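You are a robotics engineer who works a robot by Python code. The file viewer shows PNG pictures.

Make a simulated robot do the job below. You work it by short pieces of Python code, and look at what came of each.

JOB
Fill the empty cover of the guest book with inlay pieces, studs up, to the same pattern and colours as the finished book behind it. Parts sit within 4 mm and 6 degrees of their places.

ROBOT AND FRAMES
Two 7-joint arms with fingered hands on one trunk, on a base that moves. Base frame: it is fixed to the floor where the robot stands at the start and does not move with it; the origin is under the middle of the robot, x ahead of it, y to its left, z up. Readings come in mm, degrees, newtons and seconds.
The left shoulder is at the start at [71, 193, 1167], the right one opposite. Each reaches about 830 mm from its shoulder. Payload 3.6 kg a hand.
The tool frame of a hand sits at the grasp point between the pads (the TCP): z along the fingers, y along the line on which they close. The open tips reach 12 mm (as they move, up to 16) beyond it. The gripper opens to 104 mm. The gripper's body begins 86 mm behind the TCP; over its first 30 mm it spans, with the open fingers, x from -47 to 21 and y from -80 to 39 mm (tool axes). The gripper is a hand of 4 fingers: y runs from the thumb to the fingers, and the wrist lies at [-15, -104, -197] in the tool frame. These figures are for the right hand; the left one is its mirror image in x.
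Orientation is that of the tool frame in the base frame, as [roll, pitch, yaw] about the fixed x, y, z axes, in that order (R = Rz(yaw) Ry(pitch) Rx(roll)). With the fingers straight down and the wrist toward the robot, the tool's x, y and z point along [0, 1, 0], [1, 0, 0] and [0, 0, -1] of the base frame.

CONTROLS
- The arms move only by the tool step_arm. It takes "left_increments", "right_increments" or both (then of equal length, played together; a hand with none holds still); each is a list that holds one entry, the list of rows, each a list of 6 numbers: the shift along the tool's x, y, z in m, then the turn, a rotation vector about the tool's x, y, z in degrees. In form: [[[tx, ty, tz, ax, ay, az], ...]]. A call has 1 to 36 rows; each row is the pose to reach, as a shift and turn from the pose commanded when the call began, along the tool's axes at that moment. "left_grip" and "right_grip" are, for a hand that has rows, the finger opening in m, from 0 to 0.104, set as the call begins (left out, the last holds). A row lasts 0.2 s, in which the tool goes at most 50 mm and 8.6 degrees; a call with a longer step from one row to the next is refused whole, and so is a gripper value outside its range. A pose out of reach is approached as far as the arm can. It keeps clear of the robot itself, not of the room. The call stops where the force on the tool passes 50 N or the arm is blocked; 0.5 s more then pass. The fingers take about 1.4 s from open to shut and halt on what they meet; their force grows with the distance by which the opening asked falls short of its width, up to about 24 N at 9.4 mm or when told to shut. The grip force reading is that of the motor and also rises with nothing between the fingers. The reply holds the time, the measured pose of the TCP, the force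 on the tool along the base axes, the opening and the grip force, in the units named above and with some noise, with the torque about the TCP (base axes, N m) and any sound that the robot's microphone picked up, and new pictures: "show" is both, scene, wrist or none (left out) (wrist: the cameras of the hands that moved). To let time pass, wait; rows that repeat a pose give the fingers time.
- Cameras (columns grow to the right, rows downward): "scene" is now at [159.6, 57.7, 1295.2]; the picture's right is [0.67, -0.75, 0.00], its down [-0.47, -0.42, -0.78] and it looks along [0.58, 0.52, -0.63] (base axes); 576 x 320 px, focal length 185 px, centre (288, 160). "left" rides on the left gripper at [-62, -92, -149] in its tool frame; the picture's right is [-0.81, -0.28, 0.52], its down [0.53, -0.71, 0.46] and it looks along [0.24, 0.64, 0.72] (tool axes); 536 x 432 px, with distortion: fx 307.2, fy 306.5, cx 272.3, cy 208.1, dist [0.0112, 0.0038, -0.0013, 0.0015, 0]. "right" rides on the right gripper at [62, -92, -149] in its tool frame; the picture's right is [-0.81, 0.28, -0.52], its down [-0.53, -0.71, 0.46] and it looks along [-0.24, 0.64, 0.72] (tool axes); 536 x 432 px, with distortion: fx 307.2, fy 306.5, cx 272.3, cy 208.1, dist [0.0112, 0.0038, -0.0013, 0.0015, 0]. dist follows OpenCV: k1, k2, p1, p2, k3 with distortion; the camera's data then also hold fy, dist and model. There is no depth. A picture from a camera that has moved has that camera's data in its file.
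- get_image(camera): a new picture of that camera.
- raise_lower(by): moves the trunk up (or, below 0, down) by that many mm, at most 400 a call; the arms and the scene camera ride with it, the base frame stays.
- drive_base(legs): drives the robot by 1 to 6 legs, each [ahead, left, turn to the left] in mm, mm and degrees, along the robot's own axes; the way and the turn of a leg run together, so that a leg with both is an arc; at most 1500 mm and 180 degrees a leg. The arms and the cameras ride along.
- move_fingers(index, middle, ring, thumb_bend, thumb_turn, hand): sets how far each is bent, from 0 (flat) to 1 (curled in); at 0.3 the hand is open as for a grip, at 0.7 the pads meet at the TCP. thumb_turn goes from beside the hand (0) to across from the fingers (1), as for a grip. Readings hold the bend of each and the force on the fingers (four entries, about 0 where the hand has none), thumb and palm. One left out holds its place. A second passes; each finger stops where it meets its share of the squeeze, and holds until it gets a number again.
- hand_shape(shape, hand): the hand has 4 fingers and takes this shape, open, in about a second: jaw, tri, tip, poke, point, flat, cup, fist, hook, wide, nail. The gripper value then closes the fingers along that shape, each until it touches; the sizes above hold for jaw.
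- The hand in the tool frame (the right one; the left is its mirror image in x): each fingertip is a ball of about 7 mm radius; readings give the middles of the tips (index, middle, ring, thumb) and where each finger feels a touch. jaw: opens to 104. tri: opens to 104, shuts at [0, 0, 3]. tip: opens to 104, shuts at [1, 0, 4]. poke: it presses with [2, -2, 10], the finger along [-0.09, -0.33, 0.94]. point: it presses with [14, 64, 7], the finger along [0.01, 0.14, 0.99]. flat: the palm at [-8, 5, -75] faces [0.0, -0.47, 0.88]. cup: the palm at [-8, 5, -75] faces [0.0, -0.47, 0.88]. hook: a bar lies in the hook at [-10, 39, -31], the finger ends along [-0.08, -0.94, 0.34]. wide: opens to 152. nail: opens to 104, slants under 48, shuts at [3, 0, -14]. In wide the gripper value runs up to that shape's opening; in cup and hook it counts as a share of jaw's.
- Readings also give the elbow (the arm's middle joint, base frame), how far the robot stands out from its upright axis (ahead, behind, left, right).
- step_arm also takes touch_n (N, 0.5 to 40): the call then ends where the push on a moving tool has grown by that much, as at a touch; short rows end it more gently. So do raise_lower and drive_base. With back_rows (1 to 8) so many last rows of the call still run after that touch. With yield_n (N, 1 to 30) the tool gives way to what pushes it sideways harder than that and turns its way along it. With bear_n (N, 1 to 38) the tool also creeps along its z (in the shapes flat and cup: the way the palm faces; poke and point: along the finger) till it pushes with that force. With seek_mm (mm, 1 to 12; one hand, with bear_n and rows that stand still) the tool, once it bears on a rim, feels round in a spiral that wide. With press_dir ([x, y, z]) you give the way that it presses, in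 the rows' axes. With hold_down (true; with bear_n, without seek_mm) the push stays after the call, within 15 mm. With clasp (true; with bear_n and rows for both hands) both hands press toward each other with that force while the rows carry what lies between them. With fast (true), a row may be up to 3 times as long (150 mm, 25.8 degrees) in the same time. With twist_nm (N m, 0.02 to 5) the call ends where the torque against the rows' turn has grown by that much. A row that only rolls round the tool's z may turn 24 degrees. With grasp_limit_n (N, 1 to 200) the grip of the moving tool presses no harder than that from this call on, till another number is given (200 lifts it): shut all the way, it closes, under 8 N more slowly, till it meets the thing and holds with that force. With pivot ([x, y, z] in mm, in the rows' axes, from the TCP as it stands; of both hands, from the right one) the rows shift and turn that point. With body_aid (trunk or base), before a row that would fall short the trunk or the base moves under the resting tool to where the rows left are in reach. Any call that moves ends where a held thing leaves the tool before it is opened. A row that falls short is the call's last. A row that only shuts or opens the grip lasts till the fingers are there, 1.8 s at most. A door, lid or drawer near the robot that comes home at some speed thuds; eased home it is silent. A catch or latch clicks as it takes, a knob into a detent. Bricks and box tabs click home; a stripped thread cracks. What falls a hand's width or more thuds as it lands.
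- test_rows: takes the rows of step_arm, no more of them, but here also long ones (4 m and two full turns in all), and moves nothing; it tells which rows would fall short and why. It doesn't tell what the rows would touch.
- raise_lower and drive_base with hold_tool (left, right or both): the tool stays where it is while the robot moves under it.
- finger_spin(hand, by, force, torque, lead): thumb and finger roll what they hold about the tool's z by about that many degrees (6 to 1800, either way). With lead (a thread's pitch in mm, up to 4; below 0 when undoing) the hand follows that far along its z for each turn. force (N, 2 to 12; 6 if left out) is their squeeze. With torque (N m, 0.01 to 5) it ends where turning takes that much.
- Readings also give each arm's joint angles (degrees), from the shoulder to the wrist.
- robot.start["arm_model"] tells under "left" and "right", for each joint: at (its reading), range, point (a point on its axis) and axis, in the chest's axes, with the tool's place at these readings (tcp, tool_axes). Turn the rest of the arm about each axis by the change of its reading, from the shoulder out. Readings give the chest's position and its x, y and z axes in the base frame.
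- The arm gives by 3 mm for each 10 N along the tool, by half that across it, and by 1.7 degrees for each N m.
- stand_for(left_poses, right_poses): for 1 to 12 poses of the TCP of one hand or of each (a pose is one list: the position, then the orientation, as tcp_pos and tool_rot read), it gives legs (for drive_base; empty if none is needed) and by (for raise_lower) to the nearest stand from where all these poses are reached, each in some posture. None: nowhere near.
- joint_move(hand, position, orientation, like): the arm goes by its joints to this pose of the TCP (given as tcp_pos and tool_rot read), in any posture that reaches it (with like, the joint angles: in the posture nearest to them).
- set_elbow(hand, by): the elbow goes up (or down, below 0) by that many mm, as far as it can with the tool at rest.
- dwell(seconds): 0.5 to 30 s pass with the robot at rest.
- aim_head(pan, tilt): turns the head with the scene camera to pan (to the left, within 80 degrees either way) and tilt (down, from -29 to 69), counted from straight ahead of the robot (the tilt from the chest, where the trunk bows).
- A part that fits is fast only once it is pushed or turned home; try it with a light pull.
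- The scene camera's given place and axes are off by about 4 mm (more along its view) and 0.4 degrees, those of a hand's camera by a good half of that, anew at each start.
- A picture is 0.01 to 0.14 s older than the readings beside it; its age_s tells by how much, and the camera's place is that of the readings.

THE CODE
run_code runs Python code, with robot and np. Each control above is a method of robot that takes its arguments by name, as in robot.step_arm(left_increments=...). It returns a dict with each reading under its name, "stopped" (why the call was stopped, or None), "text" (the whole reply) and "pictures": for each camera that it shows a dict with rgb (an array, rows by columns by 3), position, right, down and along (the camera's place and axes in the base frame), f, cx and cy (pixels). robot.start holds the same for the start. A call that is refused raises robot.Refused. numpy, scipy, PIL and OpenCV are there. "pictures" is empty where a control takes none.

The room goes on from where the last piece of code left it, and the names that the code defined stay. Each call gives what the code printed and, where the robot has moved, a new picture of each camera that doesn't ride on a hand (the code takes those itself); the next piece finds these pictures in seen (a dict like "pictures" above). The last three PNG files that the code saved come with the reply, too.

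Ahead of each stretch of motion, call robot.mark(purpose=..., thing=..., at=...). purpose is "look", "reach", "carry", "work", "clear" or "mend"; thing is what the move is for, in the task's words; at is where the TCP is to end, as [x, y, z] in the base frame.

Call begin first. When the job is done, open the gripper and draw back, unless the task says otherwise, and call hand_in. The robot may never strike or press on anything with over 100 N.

Request:
begin()

```text
The code runs in /workdir/runs/start0.
clock: 0.0
left_tcp_pos: [382.3, 398.3, 1098.5]
left_tool_rot: [180.0, 0.1, 90.0]
left_force: [-0.1, -0.3, -0.3]
left_ft_torque: [0.06, 0.02, 0.0]
left_opening: 103.4
left_gripper_force: 0.0
left_shape: jaw
left_bend: [0.3, 0.3, 0.3, 0.3, 0.97]
left_finger forces: [0.0, 0.0, 0.0, 0.1, 0.0, 0.1]
left_fingertips: [[-6.1, 57.8, 3.2], [11.4, 58.6, 3.8], [28.0, 59.7, 0.3], [0.1, -58.7, 2.1]]
left_joint angles: [9.8, 76.2, 56.5, 124.9, 83.7, -94.6, 23.1]
left_elbow: [68.9, 501.9, 1113.6]
right_tcp_pos: [417.7, 35.2, 1075.2]
right_tool_rot: [-180.0, 0.0, 90.0]
right_force: [0.3, -0.8, 0.3]
right_ft_torque: [-0.01, -0.05, 0.01]
right_opening: 103.6
right_gripper_force: 0.1
right_shape: jaw
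right_bend: [0.3, 0.3, 0.3, 0.3, 0.97]
right_finger forces: [0.0, 0.0, 0.1, 0.0, 0.0, 0.0]
right_fingertips: [[5.6, 57.8, 3.3], [-11.6, 59.2, 3.7], [-27.6, 59.6, -0.4], [0.2, -59.4, 2.5]]
right_joint angles: [132.7, 18.5, -81.6, 122.5, -107.8, 102.0, -79.4]
right_elbow: [365.4, -262.8, 1247.9]
trunk travel left (down, up): [-400.0, 136.0]
robot x, y, heading: [1.8, 2.1, -0.0]
stands out: [495.0, 260.0, 568.0, 326.0]
chest position: [52.8, 0.9, 1176.0]
chest axes: [[0.8808, 0.0, -0.4734], [0.0, 1.0, 0.0], [0.4734, 0.0, 0.8808]]
head pan, tilt: [41.8, 39.1]
at 0 s; pictures: scene
```

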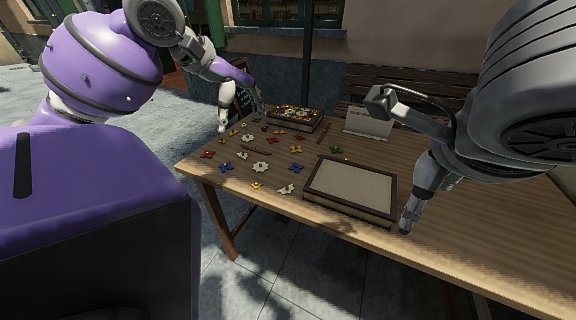

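```python
from PIL import Image
import cv2, json
print(robot.start.keys())
def save(p,name,s=1):
    im=Image.fromarray(p['rgb'])
    if s!=1: im=im.resize((im.width*s,im.height*s),Image.LANCZOS)
    im.save(name)
r=robot.get_image(camera='scene'); S0=r['pictures']['scene']; save(S0,'s.png',3)
print({k:v for k,v in S0.items() if k!='rgb'})
r=robot.get_image(camera='left'); L0=r['pictures']['left']; save(L0,'l.png',2)
print({k:v for k,v in L0.items() if k!='rgb'})
r=robot.get_image(camera='right'); R0=r['pictures']['right']; save(R0,'r.png',2)
print({k:v for k,v in R0.items() if k!='rgb'})
print(r['text'])
print(robot.start['arm_model'])
```

```text
dict_keys(['stopped', 'text', 'clock', 'left_tcp_pos', 'left_tool_rot', 'left_force', 'left_ft_torque', 'left_opening', 'left_gripper_force', 'left_shape', 'left_bend', 'left_finger forces', 'left_fingertips', 'left_joint angles', 'left_elbow', 'right_tcp_pos', 'right_tool_rot', 'right_force', 'right_ft_torque', 'right_opening', 'right_gripper_force', 'right_shape', 'right_bend', 'right_finger forces', 'right_fingertips', 'right_joint angles', 'right_elbow', 'trunk travel left (down, up)', 'robot x, y, heading', 'stands out', 'chest position', 'chest axes', 'head pan, tilt', 'pictures', 'arm_model'])
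{'position': array([ 159.6,   57.7, 1295.2]), 'right': array([ 0.6663, -0.7457,  0.    ]), 'down': array([-0.4707, -0.4207, -0.7755]), 'along': array([ 0.5783,  0.5168, -0.6313]), 'f': 184.7, 'cx': 288.0, 'cy': 160.0, 'age_s': 0.023}
{'position': array([ 290.3,  339.3, 1247.2]), 'right': array([-0.2776, -0.809 , -0.5182]), 'down': array([-0.7137,  0.5346, -0.4526]), 'along': array([ 0.6431,  0.2442, -0.7258]), 'f': 307.2, 'cx': 272.3, 'cy': 208.1, 'fy': 306.5, 'dist': array([ 0.0112,  0.0038, -0.0013,  0.0015,  0.    ]), 'model': 'radial', 'age_s': 0.041}
{'position': array([ 326.8,   96.2, 1225.5]), 'right': array([ 0.2758, -0.8102,  0.5173]), 'down': array([-0.7127, -0.5334, -0.4555]), 'along': array([ 0.6449, -0.243 , -0.7245]), 'f': 307.2, 'cx': 272.3, 'cy': 208.1, 'fy': 306.5, 'dist': array([ 0.0112,  0.0038, -0.0013,  0.0015,  0.    ]), 'model': 'radial', 'age_s': 0.034}
taken
{'left': {'at': [9.83, 76.17, 56.45, 124.87, 83.73, -94.64, 23.12], 'range': [[-66.0, 170.0], [-23.0, 147.0], [-147.0, 147.0], [2.0, 144.0], [-164.0, 164.0], [-115.0, 115.0], [-172.0, 172.0]], 'point': [[20.0, 124.6, 0.0], [20.0, 192.6, 0.0], [23.8, 283.5, -22.0], [44.6, 501.4, -47.5], [80.9, 491.8, 41.6], [141.6, 415.1, 211.3], [191.6, 415.1, 188.2]], 'axis': [[0.0, -1.0, 0.0], [0.9853, 0.0, 0.1707], [-0.0408, -0.971, 0.2355], [0.9128, -0.1321, -0.3865], [-0.3101, 0.3918, -0.8662], [-0.1646, -0.9195, -0.357], [-0.9082, 0.0001, 0.4186]], 'slides': [False, False, False, False, False, False, False], 'tcp': [327.0, 400.1, 86.9], 'tool_axes': [[0.0002, 1.0, 0.0003], [0.8808, -0.0004, 0.4734], [0.4734, 0.0002, -0.8808]]}, 'right': {'at': [132.71, 18.46, -81.56, 122.52, -107.76, 102.04, -79.41], 'range': [[-66.0, 170.0], [-23.0, 147.0], [-147.0, 147.0], [2.0, 144.0], [-164.0, 164.0], [-115.0, 115.0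], [-172.0, 172.0]], 'point': [[20.0, -124.6, 0.0], [20.0, -192.6, 0.0], [85.2, -222.2, 60.2], [241.3, -264.0, 210.1], [236.0, -168.5, 223.9], [184.2, 19.8, 209.1], [234.2, 19.8, 186.1]], 'axis': [[0.0, -1.0, 0.0], [0.6783, 0.0, -0.7347], [0.6969, -0.3166, 0.6434], [-0.7051, -0.1393, 0.6952], [-0.2647, 0.9613, -0.0759], [-0.4113, -0.1837, -0.8928], [0.9082, 0.0001, -0.4185]], 'slides': [False, False, False, False, False, False, False], 'tcp': [369.6, 34.8, 84.8], 'tool_axes': [[-0.0001, 1.0, 0.0], [0.8808, 0.0001, 0.4735], [0.4735, 0.0001, -0.8808]]}}
at 0 s; pictures: s.png, l.png, r.png
```

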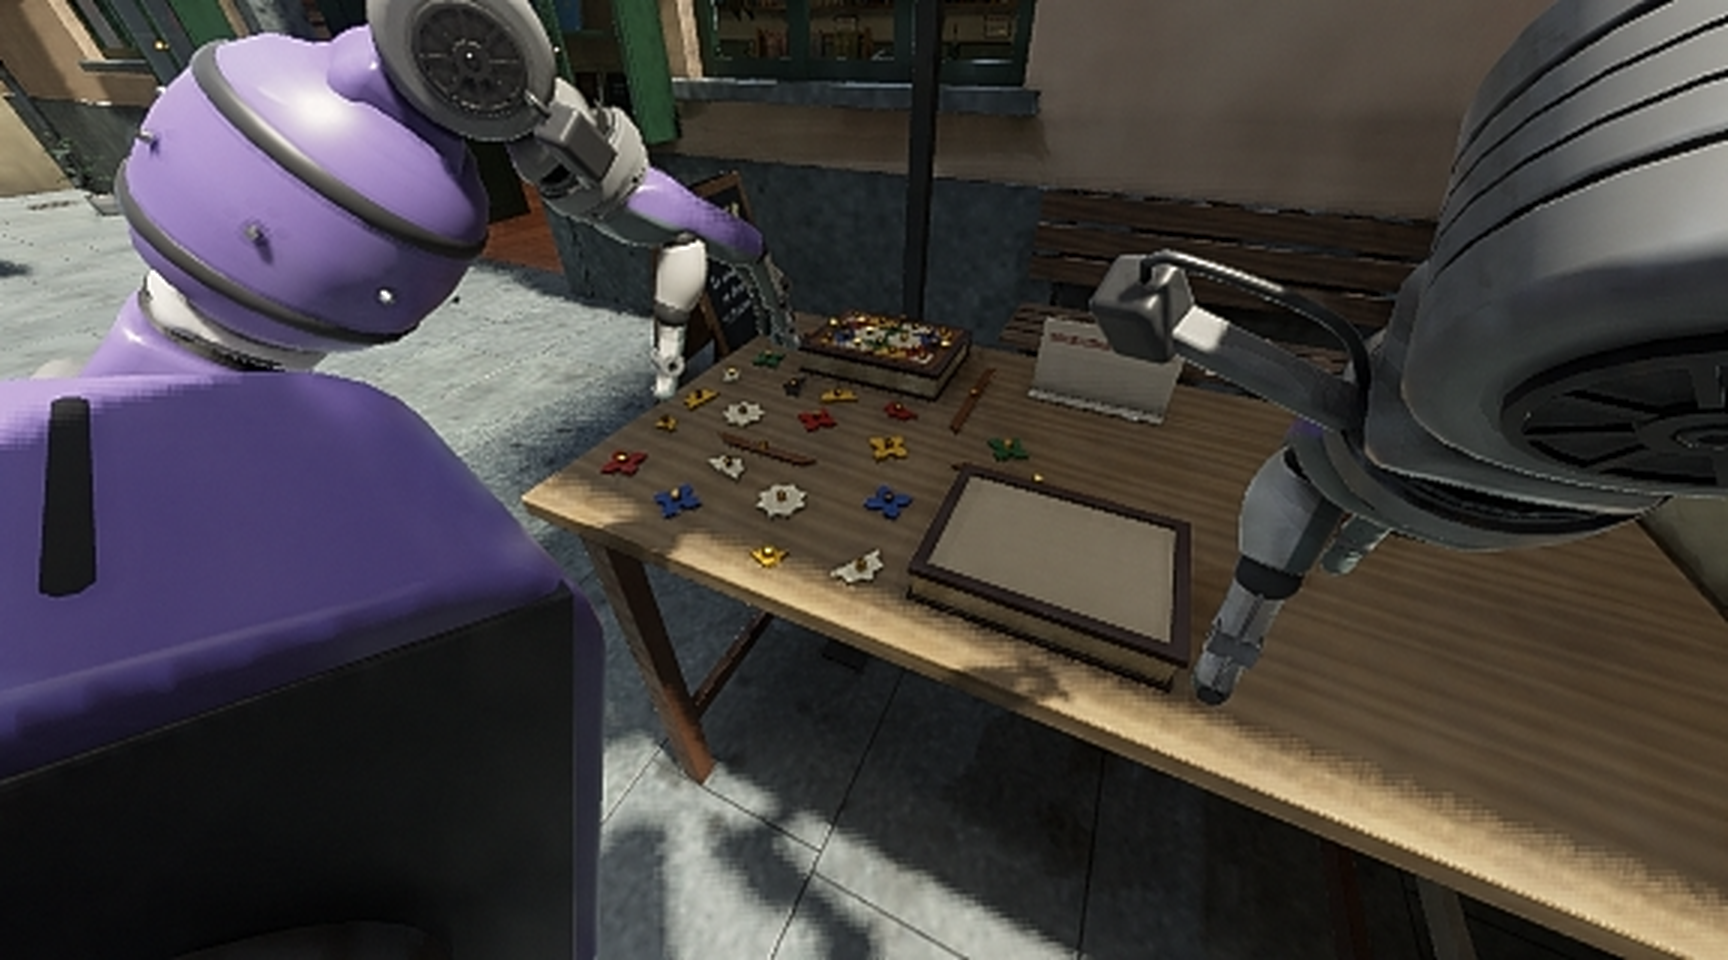

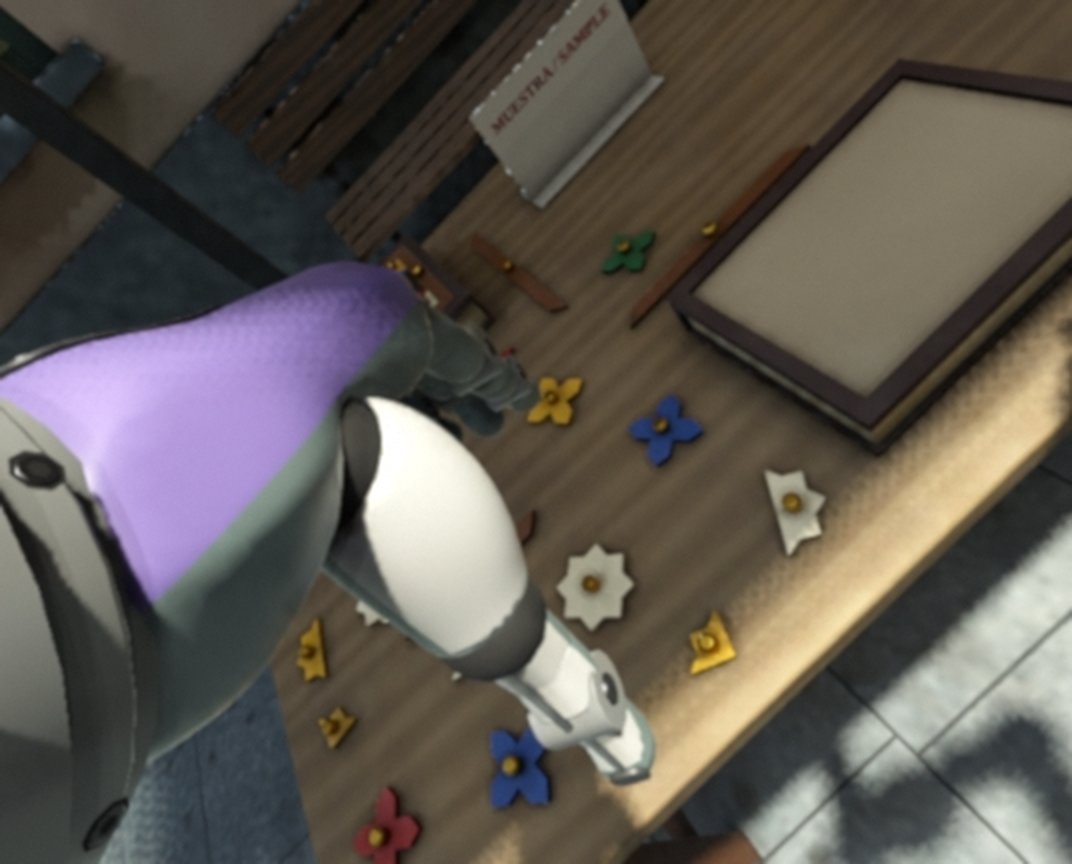

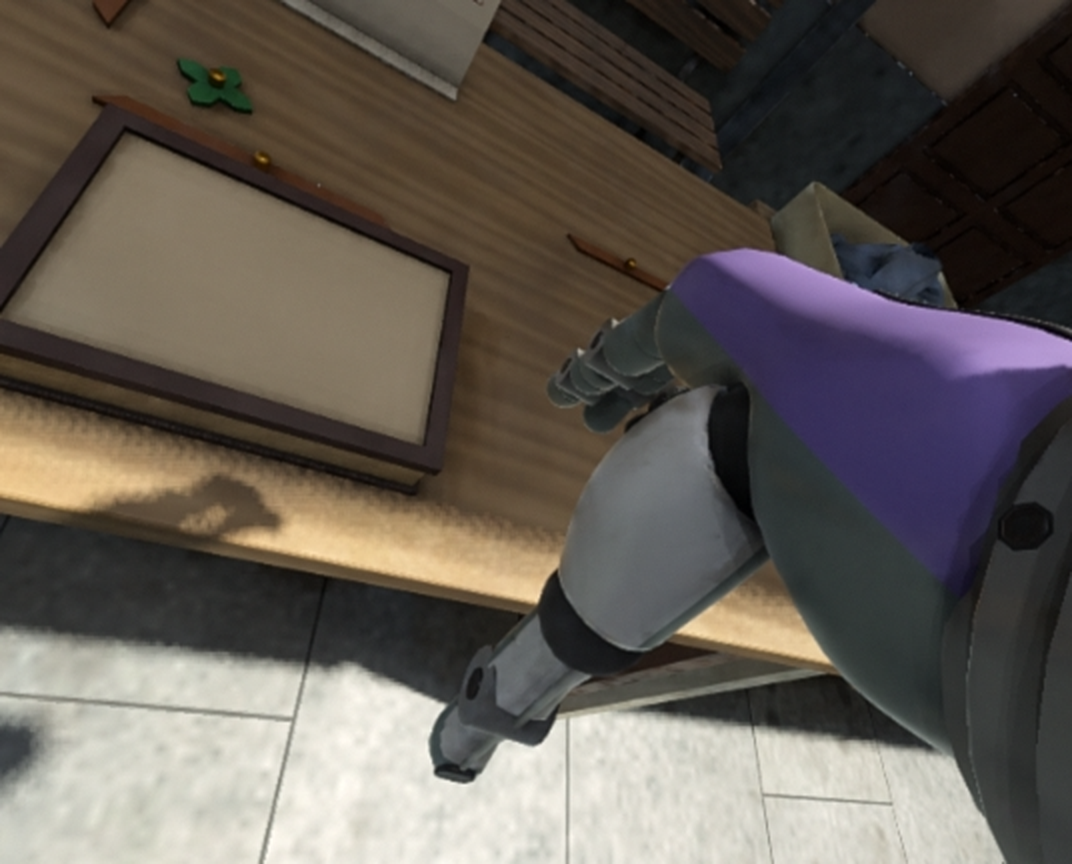

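```python
from scipy.spatial.transform import Rotation as Rot
def K_of(p):
    return np.array([[p['f'],0,p['cx']],[0,p.get('fy',p['f']),p['cy']],[0,0,1.]]), np.array(p.get('dist',np.zeros(5)),float)
def Rc(p):
    M=np.array([p['right'],p['down'],p['along']],float).T
    u,s,vt=np.linalg.svd(M); return u@vt
def ray(p,uv):
    K,d=K_of(p)
    n=cv2.undistortPoints(np.array(uv,float).reshape(-1,1,2),K,d).reshape(-1,2)
    v=np.c_[n,np.ones(len(n))]@Rc(p).T
    v/=np.linalg.norm(v,axis=1)[:,None]
    return v if np.ndim(uv)>1 else v[0]
def proj(p,X):
    K,d=K_of(p)
    X=np.array(X,float); one=X.ndim==1
    Y=(X.reshape(-1,3)-p['position'])@Rc(p)
    uv=cv2.projectPoints(Y,np.zeros(3),np.zeros(3),K,d)[0].reshape(-1,2)
    return uv[0] if one else uv
def onz(p,uv,z):
    v=ray(p,uv); o=np.array(p['position'])
    if v.ndim==1: return o+v*(z-o[2])/v[2]
    return o+v*((z-o[2])/v[:,2])[:,None]
def tri(obs):
    A=np.zeros((3,3));b=np.zeros(3)
    for p,uv in obs:
        v=ray(p,uv);M=np.eye(3)-np.outer(v,v);A+=M;b+=M@p['position']
    X=np.linalg.solve(A,b)
    return X,[np.round(proj(p,X)-uv,1) for p,uv in obs]
for n,o in dict(
 bookFL=[(S0,(969/3,464/3)),(L0,(671/2,298/2)),(R0,(108/2,106/2))],
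 bookFR=[(S0,(1191/3,523/3)),(L0,(901/2,60/2)),(R0,(470/2,267/2))],
 inFL=[(S0,(972/3,476/3)),(L0,(692/2,296/2)),(R0,(126/2,131/2))],
 inNR=[(S0,(1171/3,642/3)),(R0,(424/2,445/2))],
 inNL=[(S0,(924/3,562/3)),(L0,(868/2,396/2))],
 green=[(S0,(1008/3,443/3)),(L0,(624/2,246/2)),(R0,(217/2,77/2))],
 strip=[(S0,(1038/3,478/3)),(L0,(710/2,230/2)),(R0,(262/2,159/2))],
 whitestar=[(S0,(781/3,496/3)),(L0,(591/2,584/2))],
 blue=[(S0,(676/3,495/3)),(L0,(511/2,765/2))],
 half=[(S0,(861/3,565/3)),(L0,(792/2,503/2))],
 halftip=[(S0,(833/3,574/3)),(L0,(789/2,555/2))],
 ).items(): print(n,tri(o))
im=Image.fromarray(S0['rgb']).crop((190,90,350,200)).resize((1600,1100),Image.BICUBIC); im.save('s.png')
```

```text
bookFL (array([645.7148579 , 326.33419499, 883.22131479]), [array([-1.4, -0.7]), array([-0. , -1.1]), array([3.9, 3.8])])
bookFR (array([723.02620128,  86.16312297, 880.00384182]), [array([-0.4, -0.6]), array([-0.9, -0.7]), array([0.2, 2.3])])
inFL (array([639.97761679, 313.17172744, 876.44232954]), [array([-0.5, -1.1]), array([-0.3, -0.3]), array([1.7, 4.1])])
inNR (array([563.28668237,  49.02364136, 866.73994202]), [array([-0.5, -0. ]), array([0.8, 0.1])])
inNL (array([484.48947695, 266.03617367, 879.25574332]), [array([ 0.2, -0.2]), array([0.2, 0.7])])
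green (array([773.68473775, 334.7110472 , 845.45358675]), [array([-0.2, -1.1]), array([0.1, 0.5]), array([0.9, 2.9])])
strip (array([725.66096718, 264.85217443, 845.35784745]), [array([-0.7, -0.6]), array([-0.4, -0.7]), array([1.4, 2.6])])
whitestar (array([488.39384704, 492.78483017, 833.66884483]), [array([ 0.1, -0.1]), array([0. , 0.4])])
blue (array([400.92263864, 597.56501006, 830.95754099]), [array([-0.1,  0. ]), array([ 0. , -0.3])])
half (array([467.96702551, 337.41484741, 835.19328191]), [array([ 0.1, -0. ]), array([0. , 0.2])])
halftip (array([442.36895367, 357.18762853, 826.33226744]), [array([-0.2,  0.1]), array([-0.1, -0.5])])
at 0 s; pictures: s.png
```

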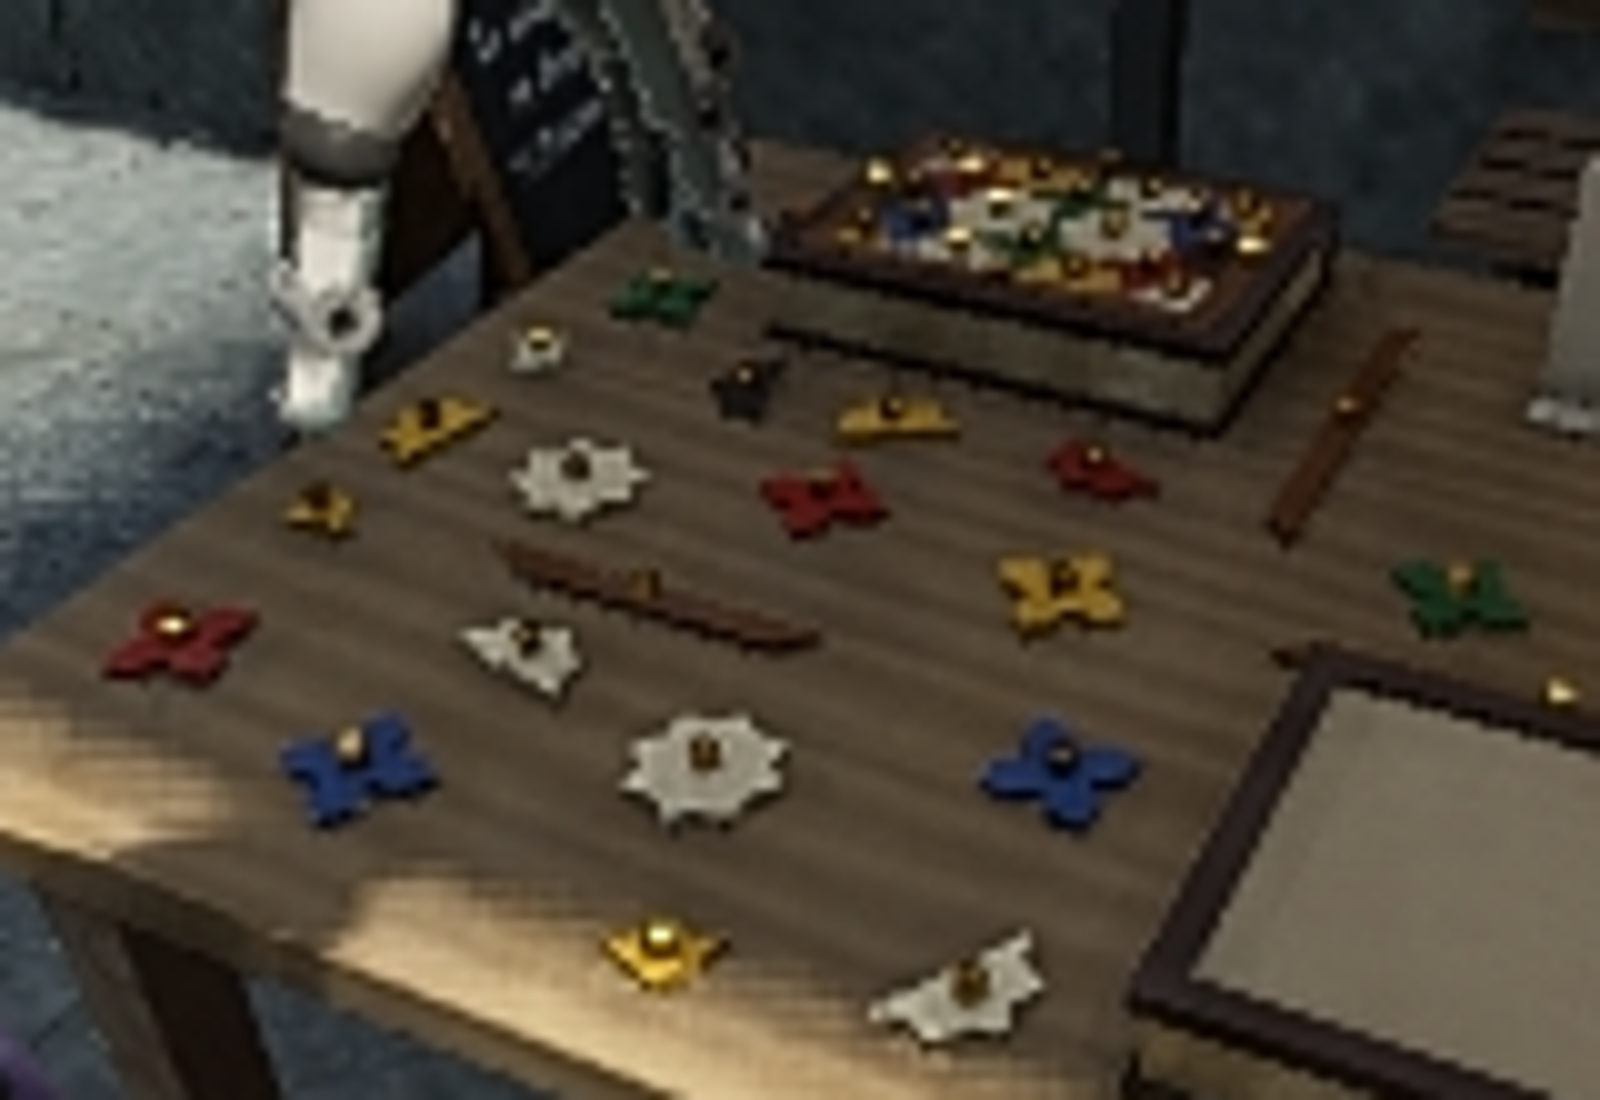

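```python
from PIL import ImageDraw
def ortho(p,z,x0,x1,y0,y1,s=1.,grid=50):
    # picture up = +x, picture left = +y
    xs=x1-(np.arange(int((x1-x0)*s))+.5)/s; ys=y1-(np.arange(int((y1-y0)*s))+.5)/s
    Y,X=np.meshgrid(ys,xs)
    P=np.stack([X,Y,np.full_like(X,z)],-1).reshape(-1,3)
    C=(P-p['position'])@Rc(p)
    K,d=K_of(p); zz=np.maximum(C[:,2],1e-3)
    x=C[:,0]/zz;y=C[:,1]/zz;r2=np.minimum(x*x+y*y,9);k=1+d[0]*r2+d[1]*r2*r2
    xd=x*k+2*d[2]*x*y+d[3]*(r2+2*x*x); yd=y*k+d[2]*(r2+2*y*y)+2*d[3]*x*y
    u=(K[0,0]*xd+K[0,2]).reshape(X.shape).astype('f4'); v=(K[1,1]*yd+K[1,2]).reshape(X.shape).astype('f4')
    im=Image.fromarray(cv2.remap(p['rgb'],u,v,cv2.INTER_CUBIC))
    if grid:
        dr=ImageDraw.Draw(im)
        for gx in np.arange(np.ceil(x0/grid)*grid,x1,grid):
            dr.text((2,(x1-gx)*s-5),'%d'%gx,fill=(0,255,255))
            for gy in np.arange(np.ceil(y0/grid)*grid,y1,grid):
                a,b=(y1-gy)*s,(x1-gx)*s
                dr.line([a-3,b,a+3,b],fill=(0,255,255));dr.line([a,b-3,a,b+3],fill=(0,255,255))
        for gy in np.arange(np.ceil(y0/grid)*grid,y1,grid): dr.text(((y1-gy)*s-8,2),'%d'%gy,fill=(0,255,255))
    return im
ortho(S0,830,200,1300,-400,1100,1,100).save('s.png')
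ortho(L0,830,200,1100,-100,900,1.2,100).save('l.png')
ortho(R0,876,300,1000,-300,500,1.5,100).save('r.png')
```

```text
at 0 s; pictures: s.png, l.png, r.png
```

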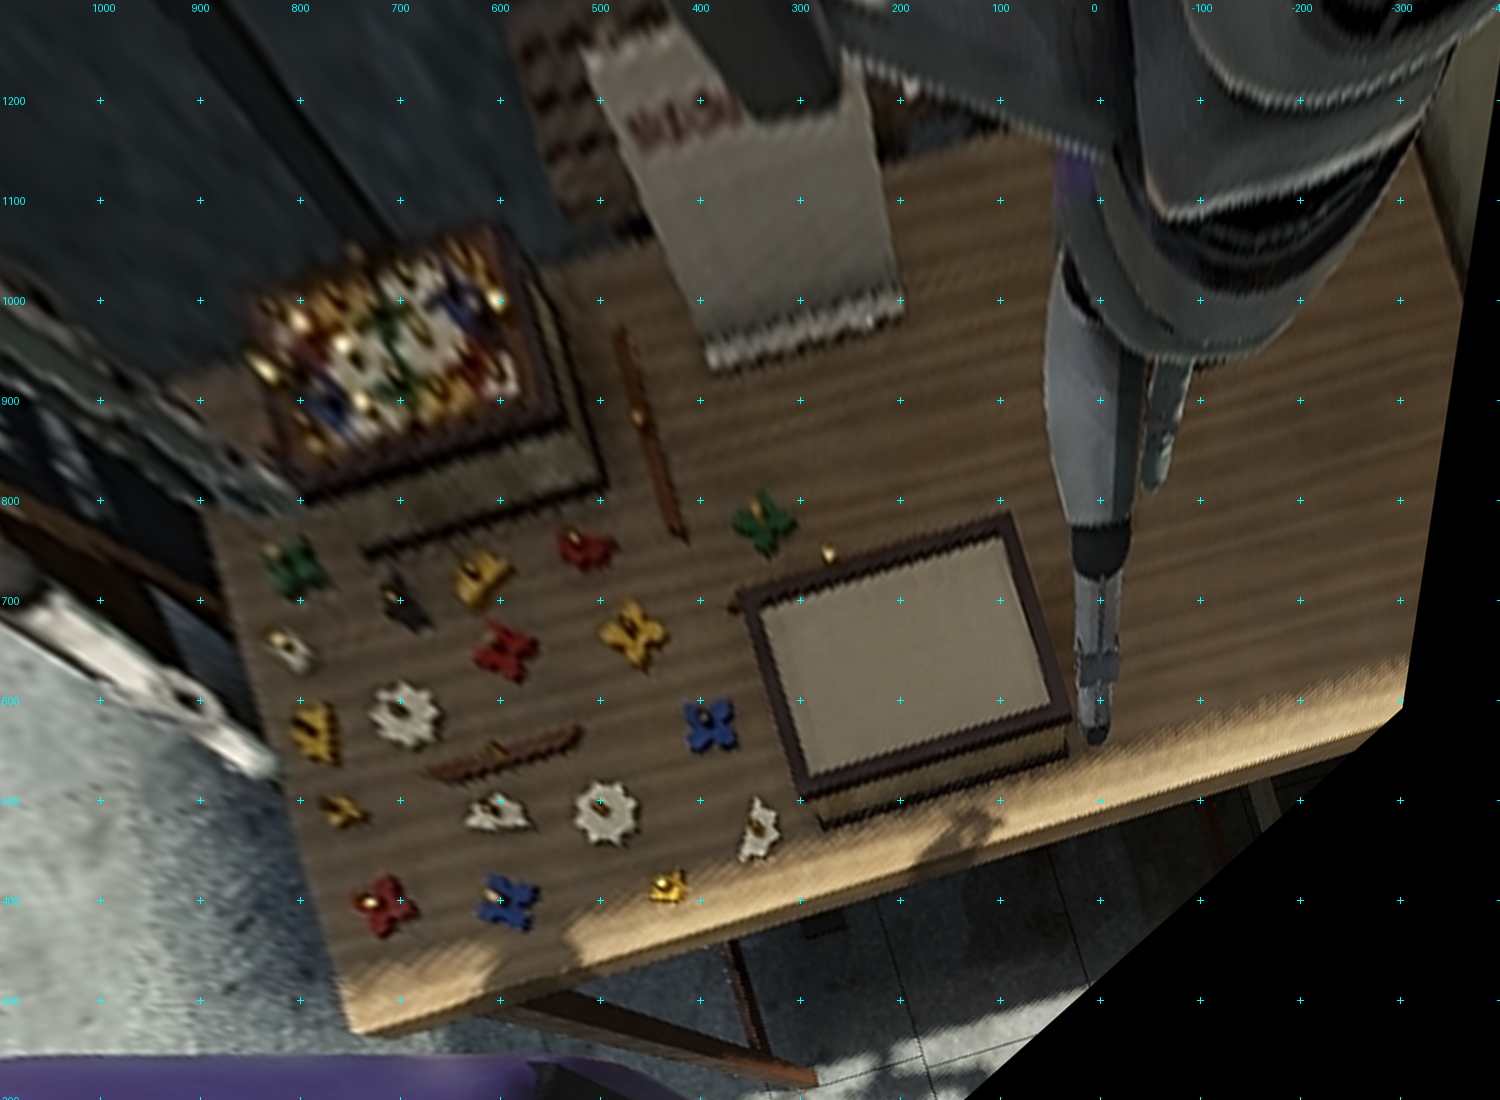

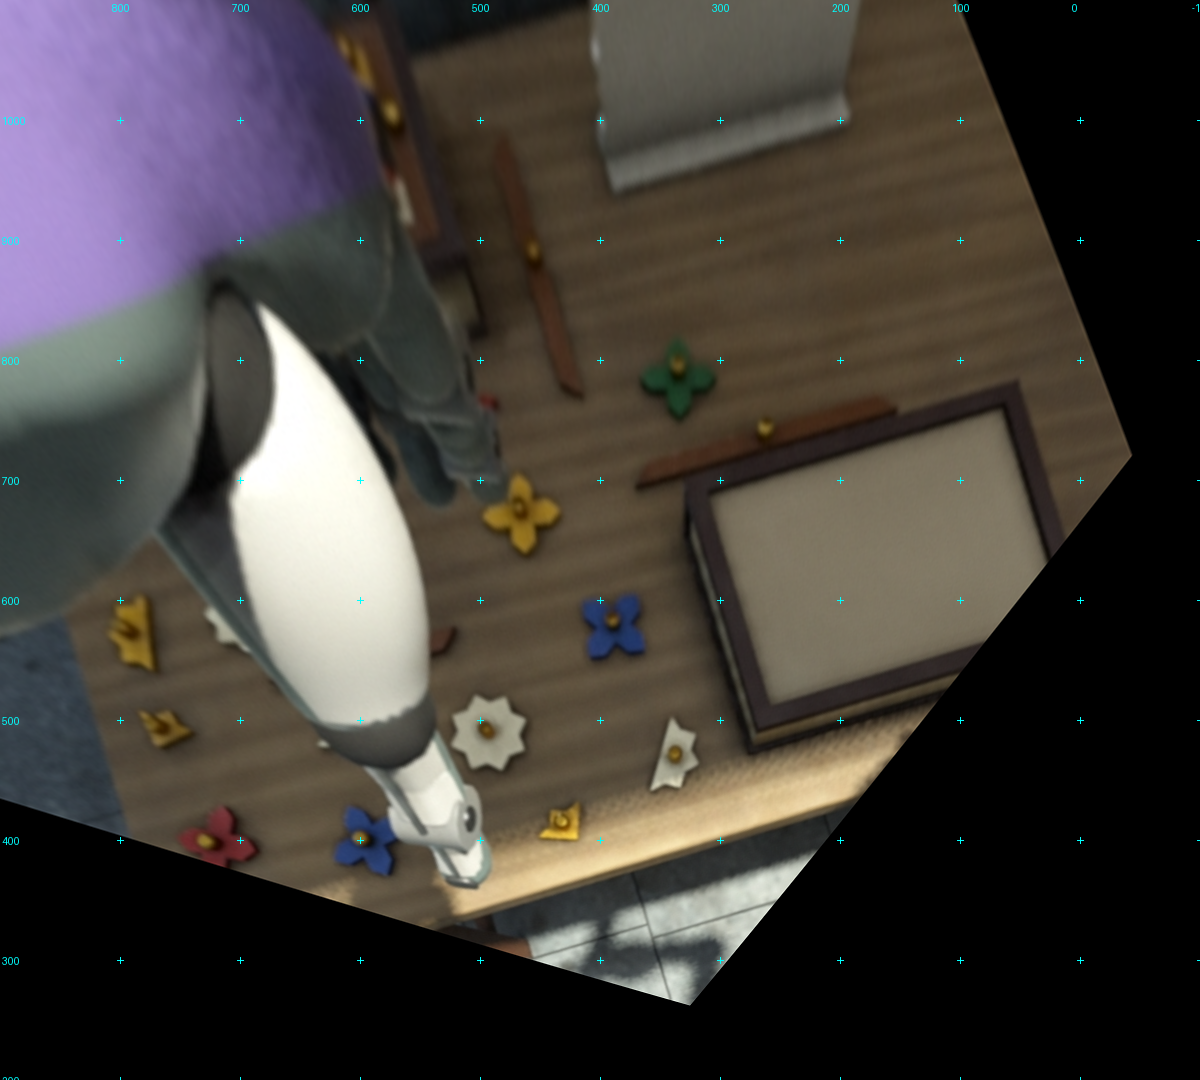

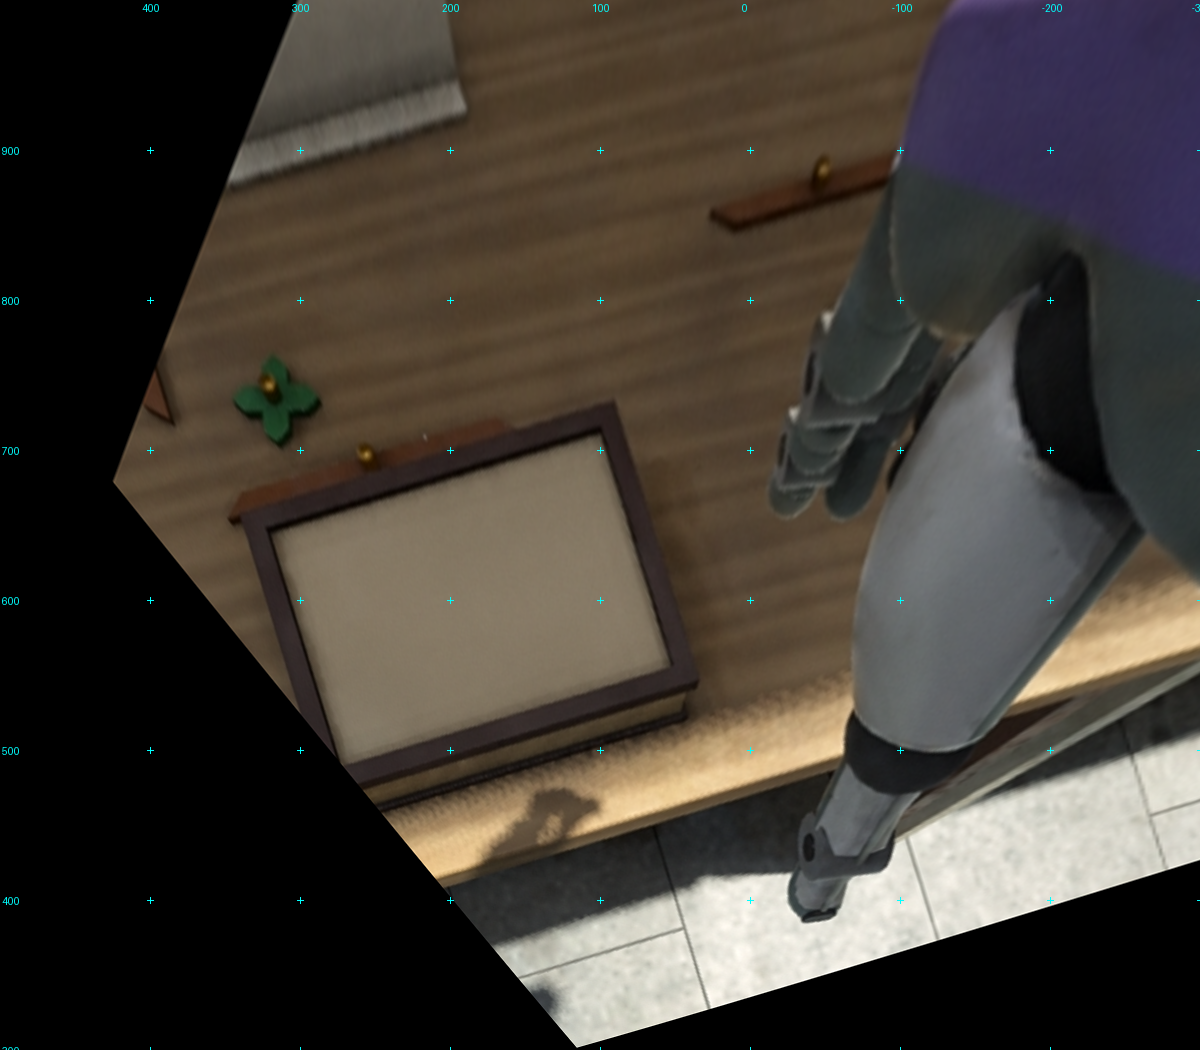

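```python
import time
AM=robot.start['arm_model']
def fk(h,q,allj=False):
    m=AM[h]; R=np.eye(3); t=np.zeros(3); pts=[];axs=[]
    for i in range(7):
        a=np.array(m['axis'][i]);a=a/np.linalg.norm(a);p=np.array(m['point'][i])
        pts.append(R@p+t);axs.append(R@a)
        Ri=Rot.from_rotvec(a*np.radians(q[i]-m['at'][i])).as_matrix()
        t=R@(p-Ri@p)+t; R=R@Ri
    P=R@np.array(m['tcp'])+t; M=R@np.array(m['tool_axes']).T
    return (P,M,np.array(pts),np.array(axs)) if allj else (P,M)
st=robot.start
CR=np.array(st['chest axes']).T; CP=np.array(st['chest position'])
for h in ('left','right'):
    P,M,pts,axs=fk(h,st[h+'_joint angles'],True)
    print(h,CR@P+CP,np.round(CR@M,2)); print(np.round(pts@CR.T+CP)); print(np.linalg.norm(np.diff(pts,axis=0),axis=1))
    print(np.round(fk(h,[0]*7,True)[2]@CR.T+CP),np.round(fk(h,[0]*7,True)[3]@CR.T,2), CR@fk(h,[0]*7)[1])
def pose(x,y,z,yaw): return [x,y,z,180,0,90+yaw]
print(robot.stand_for(left_poses=[pose(735,800,840,30),pose(600,100,890,0),pose(880,460,840,16),pose(400,720,840,16)]))
print(robot.stand_for(left_poses=[pose(735,800,840,30),pose(600,100,890,0),pose(880,460,840,16),pose(400,720,840,16)],right_poses=[pose(930,-60,840,16),pose(600,200,890,30)]))
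```

```text
left [ 382.10104108  400.98322434 1098.02933696] [[ 0.  1.  0.]
 [ 1. -0.  0.]
 [ 0.  0. -1.]]
[[  70.  126. 1167.]
 [  70.  194. 1167.]
 [  63.  284. 1145.]
 [  70.  502. 1113.]
 [ 144.  493. 1175.]
 [ 277.  416. 1295.]
 [ 311.  416. 1251.]]
[ 68.          93.60154913 220.37082384  96.68846881 195.87105452
  55.07821711]
[[  70.  126. 1167.]
 [  70.  194. 1167.]
 [  26.  194. 1084.]
 [ -52.  193.  878.]
 [-121.  194.  810.]
 [-214.  194.  638.]
 [-240.  194.  589.]] [[ 0.   -1.    0.  ]
 [ 0.88  0.   -0.47]
 [ 0.47 -0.    0.88]
 [-0.   -1.   -0.  ]
 [ 0.47  0.    0.88]
 [ 0.   -1.    0.  ]
 [ 0.47  0.    0.88]] [[-1.57559086e-04  4.18598446e-01 -9.08079215e-01]
 [ 1.00000005e+00  4.08935010e-05 -8.64861652e-05]
 [ 6.24936997e-05 -9.08079240e-01 -4.18598350e-01]]
right [ 418.8373169    35.55434646 1075.57647711] [[ 0.  1.  0.]
 [ 1. -0.  0.]
 [ 0.  0. -1.]]
[[  70. -124. 1167.]
 [  70. -192. 1167.]
 [ 156. -221. 1189.]
 [ 365. -263. 1247.]
 [ 367. -168. 1261.]
 [ 314.   21. 1273.]
 [ 348.   21. 1229.]]
[ 68.          93.54806251 220.4188286   96.63736337 195.85497185
  55.03635162]
[[  70. -124. 1167.]
 [  70. -192. 1167.]
 [  26. -192. 1084.]
 [ -52. -192.  878.]
 [-121. -192.  810.]
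 [-213. -192.  638.]
 [-240. -192.  589.]] [[ 0.   -1.    0.  ]
 [-0.88  0.    0.47]
 [-0.47  0.   -0.88]
 [-0.   -1.    0.  ]
 [-0.47  0.   -0.88]
 [-0.   -1.   -0.  ]
 [-0.47  0.   -0.88]] [[-7.90960241e-05  4.18718497e-01 -9.08075939e-01]
 [ 9.99999999e-01  1.10906318e-04  1.11892798e-05]
 [ 7.25259333e-05 -9.08075937e-01 -4.18718507e-01]]
{'stopped': None, 'text': 'legs: [[225.0, 225.0, 0.0], [0.0, 0.0, -15.0]]\nby: 0.0', 'legs': [[225.0, 225.0, 0.0], [0.0, 0.0, -15.0]], 'by': 0.0, 'pictures': {}}
{'stopped': None, 'text': 'legs: [[300.0, 150.0, 0.0]]\nby: 0.0', 'legs': [[300.0, 150.0, 0.0]], 'by': 0.0, 'pictures': {}}
at 0 s; pictures: scene
```

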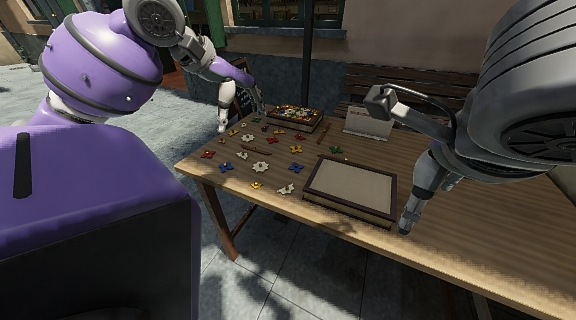

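```python
robot.mark(purpose='look',thing='table edge and the room under the table',at=[382,398,1098])
r=robot.aim_head(pan=5,tilt=60); S1=r['pictures']['scene']; save(S1,'s.png',3)
print(r['text']); print({k:v for k,v in S1.items() if k!='rgb'})
```

```text
clock: 1.4
left_tcp_pos: [382.3, 398.3, 1098.5]
left_tool_rot: [180.0, 0.1, 90.0]
left_force: [0.2, -0.6, -0.4]
left_ft_torque: [-0.02, -0.02, 0.03]
left_opening: 103.4
left_gripper_force: 0.0
left_shape: jaw
left_bend: [0.3, 0.3, 0.3, 0.3, 0.97]
left_finger forces: [0.0, 0.1, 0.0, 0.1, 0.0, 0.1]
left_fingertips: [[-6.1, 57.8, 3.2], [11.4, 58.6, 3.8], [28.0, 59.7, 0.3], [0.1, -58.7, 2.1]]
left_joint angles: [9.8, 76.2, 56.5, 124.9, 83.7, -94.6, 23.1]
left_elbow: [68.9, 501.9, 1113.6]
right_tcp_pos: [417.7, 35.2, 1075.2]
right_tool_rot: [-180.0, 0.0, 90.0]
right_force: [-0.7, 0.0, -0.8]
right_ft_torque: [0.01, 0.0, 0.0]
right_opening: 103.6
right_gripper_force: 0.1
right_shape: jaw
right_bend: [0.3, 0.3, 0.3, 0.3, 0.97]
right_finger forces: [0.0, 0.1, 0.0, 0.1, 0.1, 0.0]
right_fingertips: [[5.6, 57.8, 3.3], [-11.6, 59.2, 3.7], [-27.6, 59.6, -0.4], [0.2, -59.4, 2.5]]
right_joint angles: [132.7, 18.5, -81.6, 122.5, -107.8, 102.0, -79.4]
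right_elbow: [365.4, -262.8, 1247.9]
trunk travel left (down, up): [-400.0, 136.0]
robot x, y, heading: [1.8, 2.1, -0.0]
stands out: [495.0, 260.0, 568.0, 326.0]
chest position: [52.8, 0.9, 1176.0]
chest axes: [[0.8808, 0.0, -0.4734], [0.0, 1.0, 0.0], [0.4734, 0.0, 0.8808]]
head pan, tilt: [5.1, 59.9]
{'position': array([ 162.2,    6.1, 1267.1]), 'right': array([ 0.0896, -0.996 ,  0.    ]), 'down': array([-0.8614, -0.0775, -0.502 ]), 'along': array([ 0.5   ,  0.045 , -0.8649]), 'f': 184.7, 'cx': 288.0, 'cy': 160.0, 'age_s': 0.049}
at 1 s; pictures: scene, s.png
```

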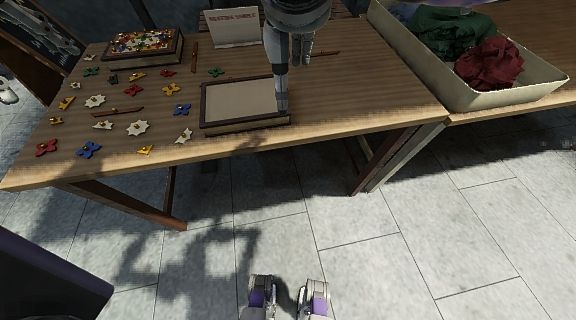

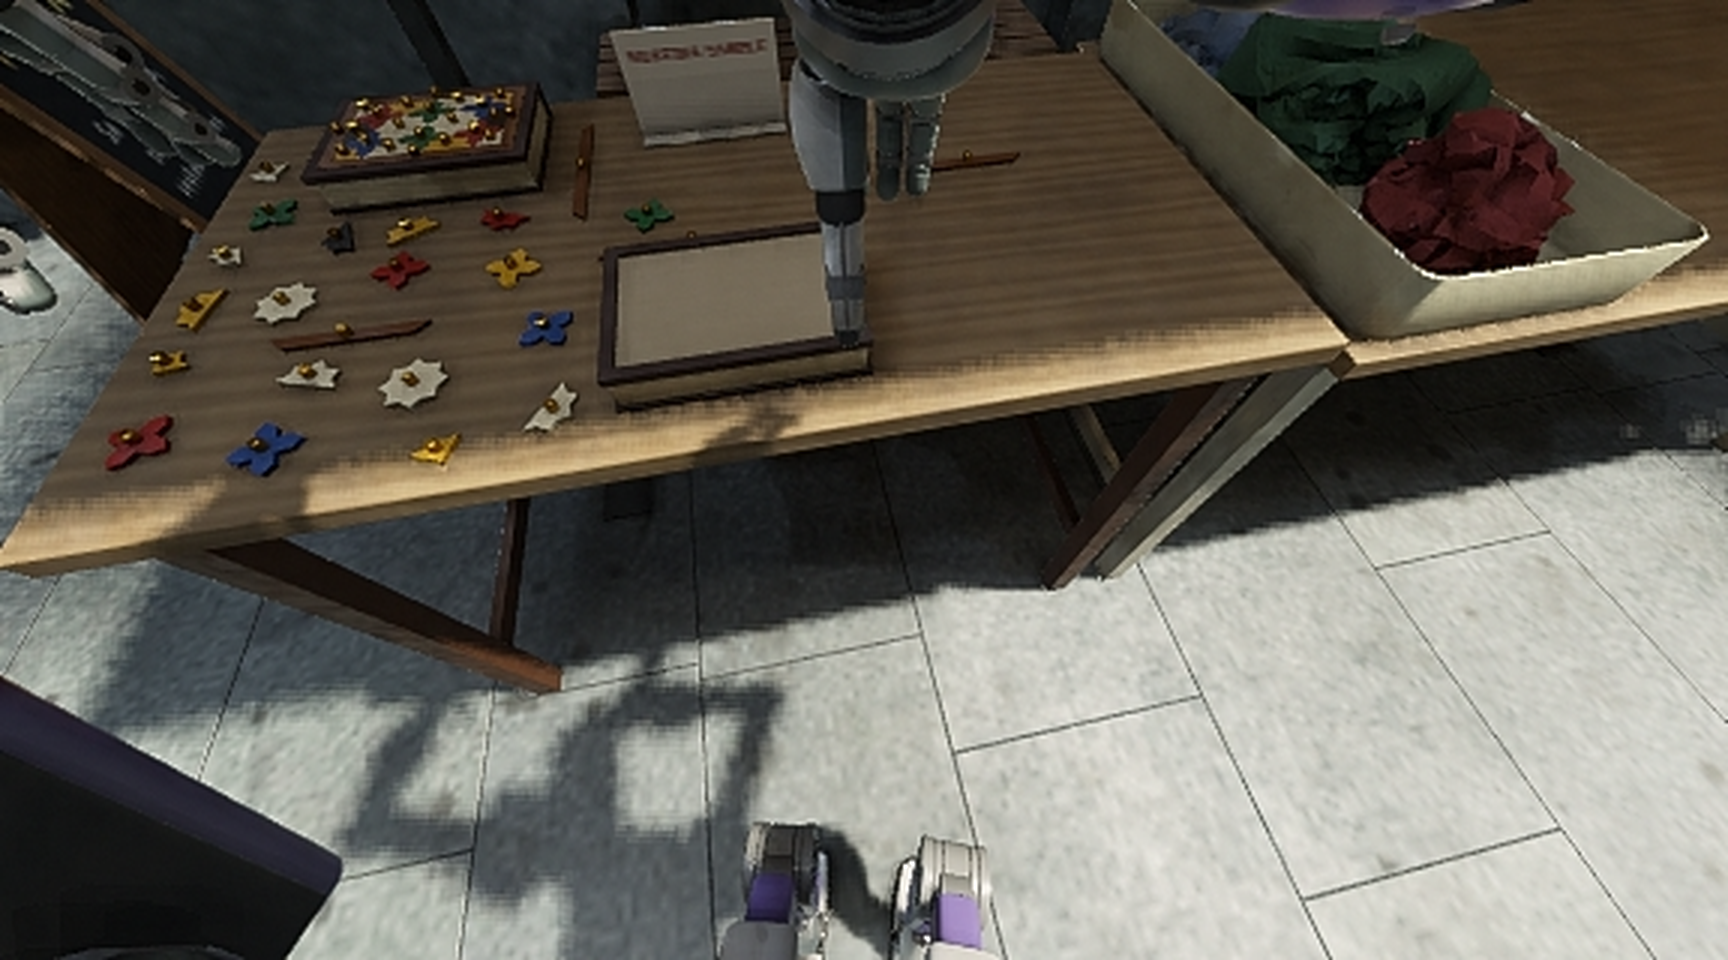

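```python
ortho(S1,830,200,1300,-500,1000,1,100).save('s.png')
ims=[]
for i in range(8): ims.append(robot.get_image(camera='scene')['pictures']['scene']['rgb'].astype(float))
S1m=dict(S1); S1m['rgb']=np.mean(ims,0).astype('u1')
ortho(S1m,878,700,1020,470,800,3,0).save('l.png')
Image.fromarray(S1m['rgb']).crop((60,20,210,110)).resize((1500,900),Image.BICUBIC).save('r.png')
for uv in [(0,548),(1346,340),(1090,52),(270,130)]: print(onz(S1,(uv[0]/3,uv[1]/3),826))
for uv in [(545,690),(1050,588),(780,825),(955,840)]: print(onz(S1,(uv[0]/3,uv[1]/3),0))
```

```text
[283.39161365 762.39786829 826.        ]
[ 637.68210504 -473.11512165  826.        ]
[1273.35773731 -272.53077341  826.        ]
[925.60474308 941.51994104 826.        ]
[308.62706981 713.44708675   0.        ]
[ 638.86958411 -394.60306751    0.        ]
[108.46302674 165.07534579   0.        ]
[ 114.37612255 -173.62120544    0.        ]
at 1 s; pictures: s.png, l.png, r.png
```

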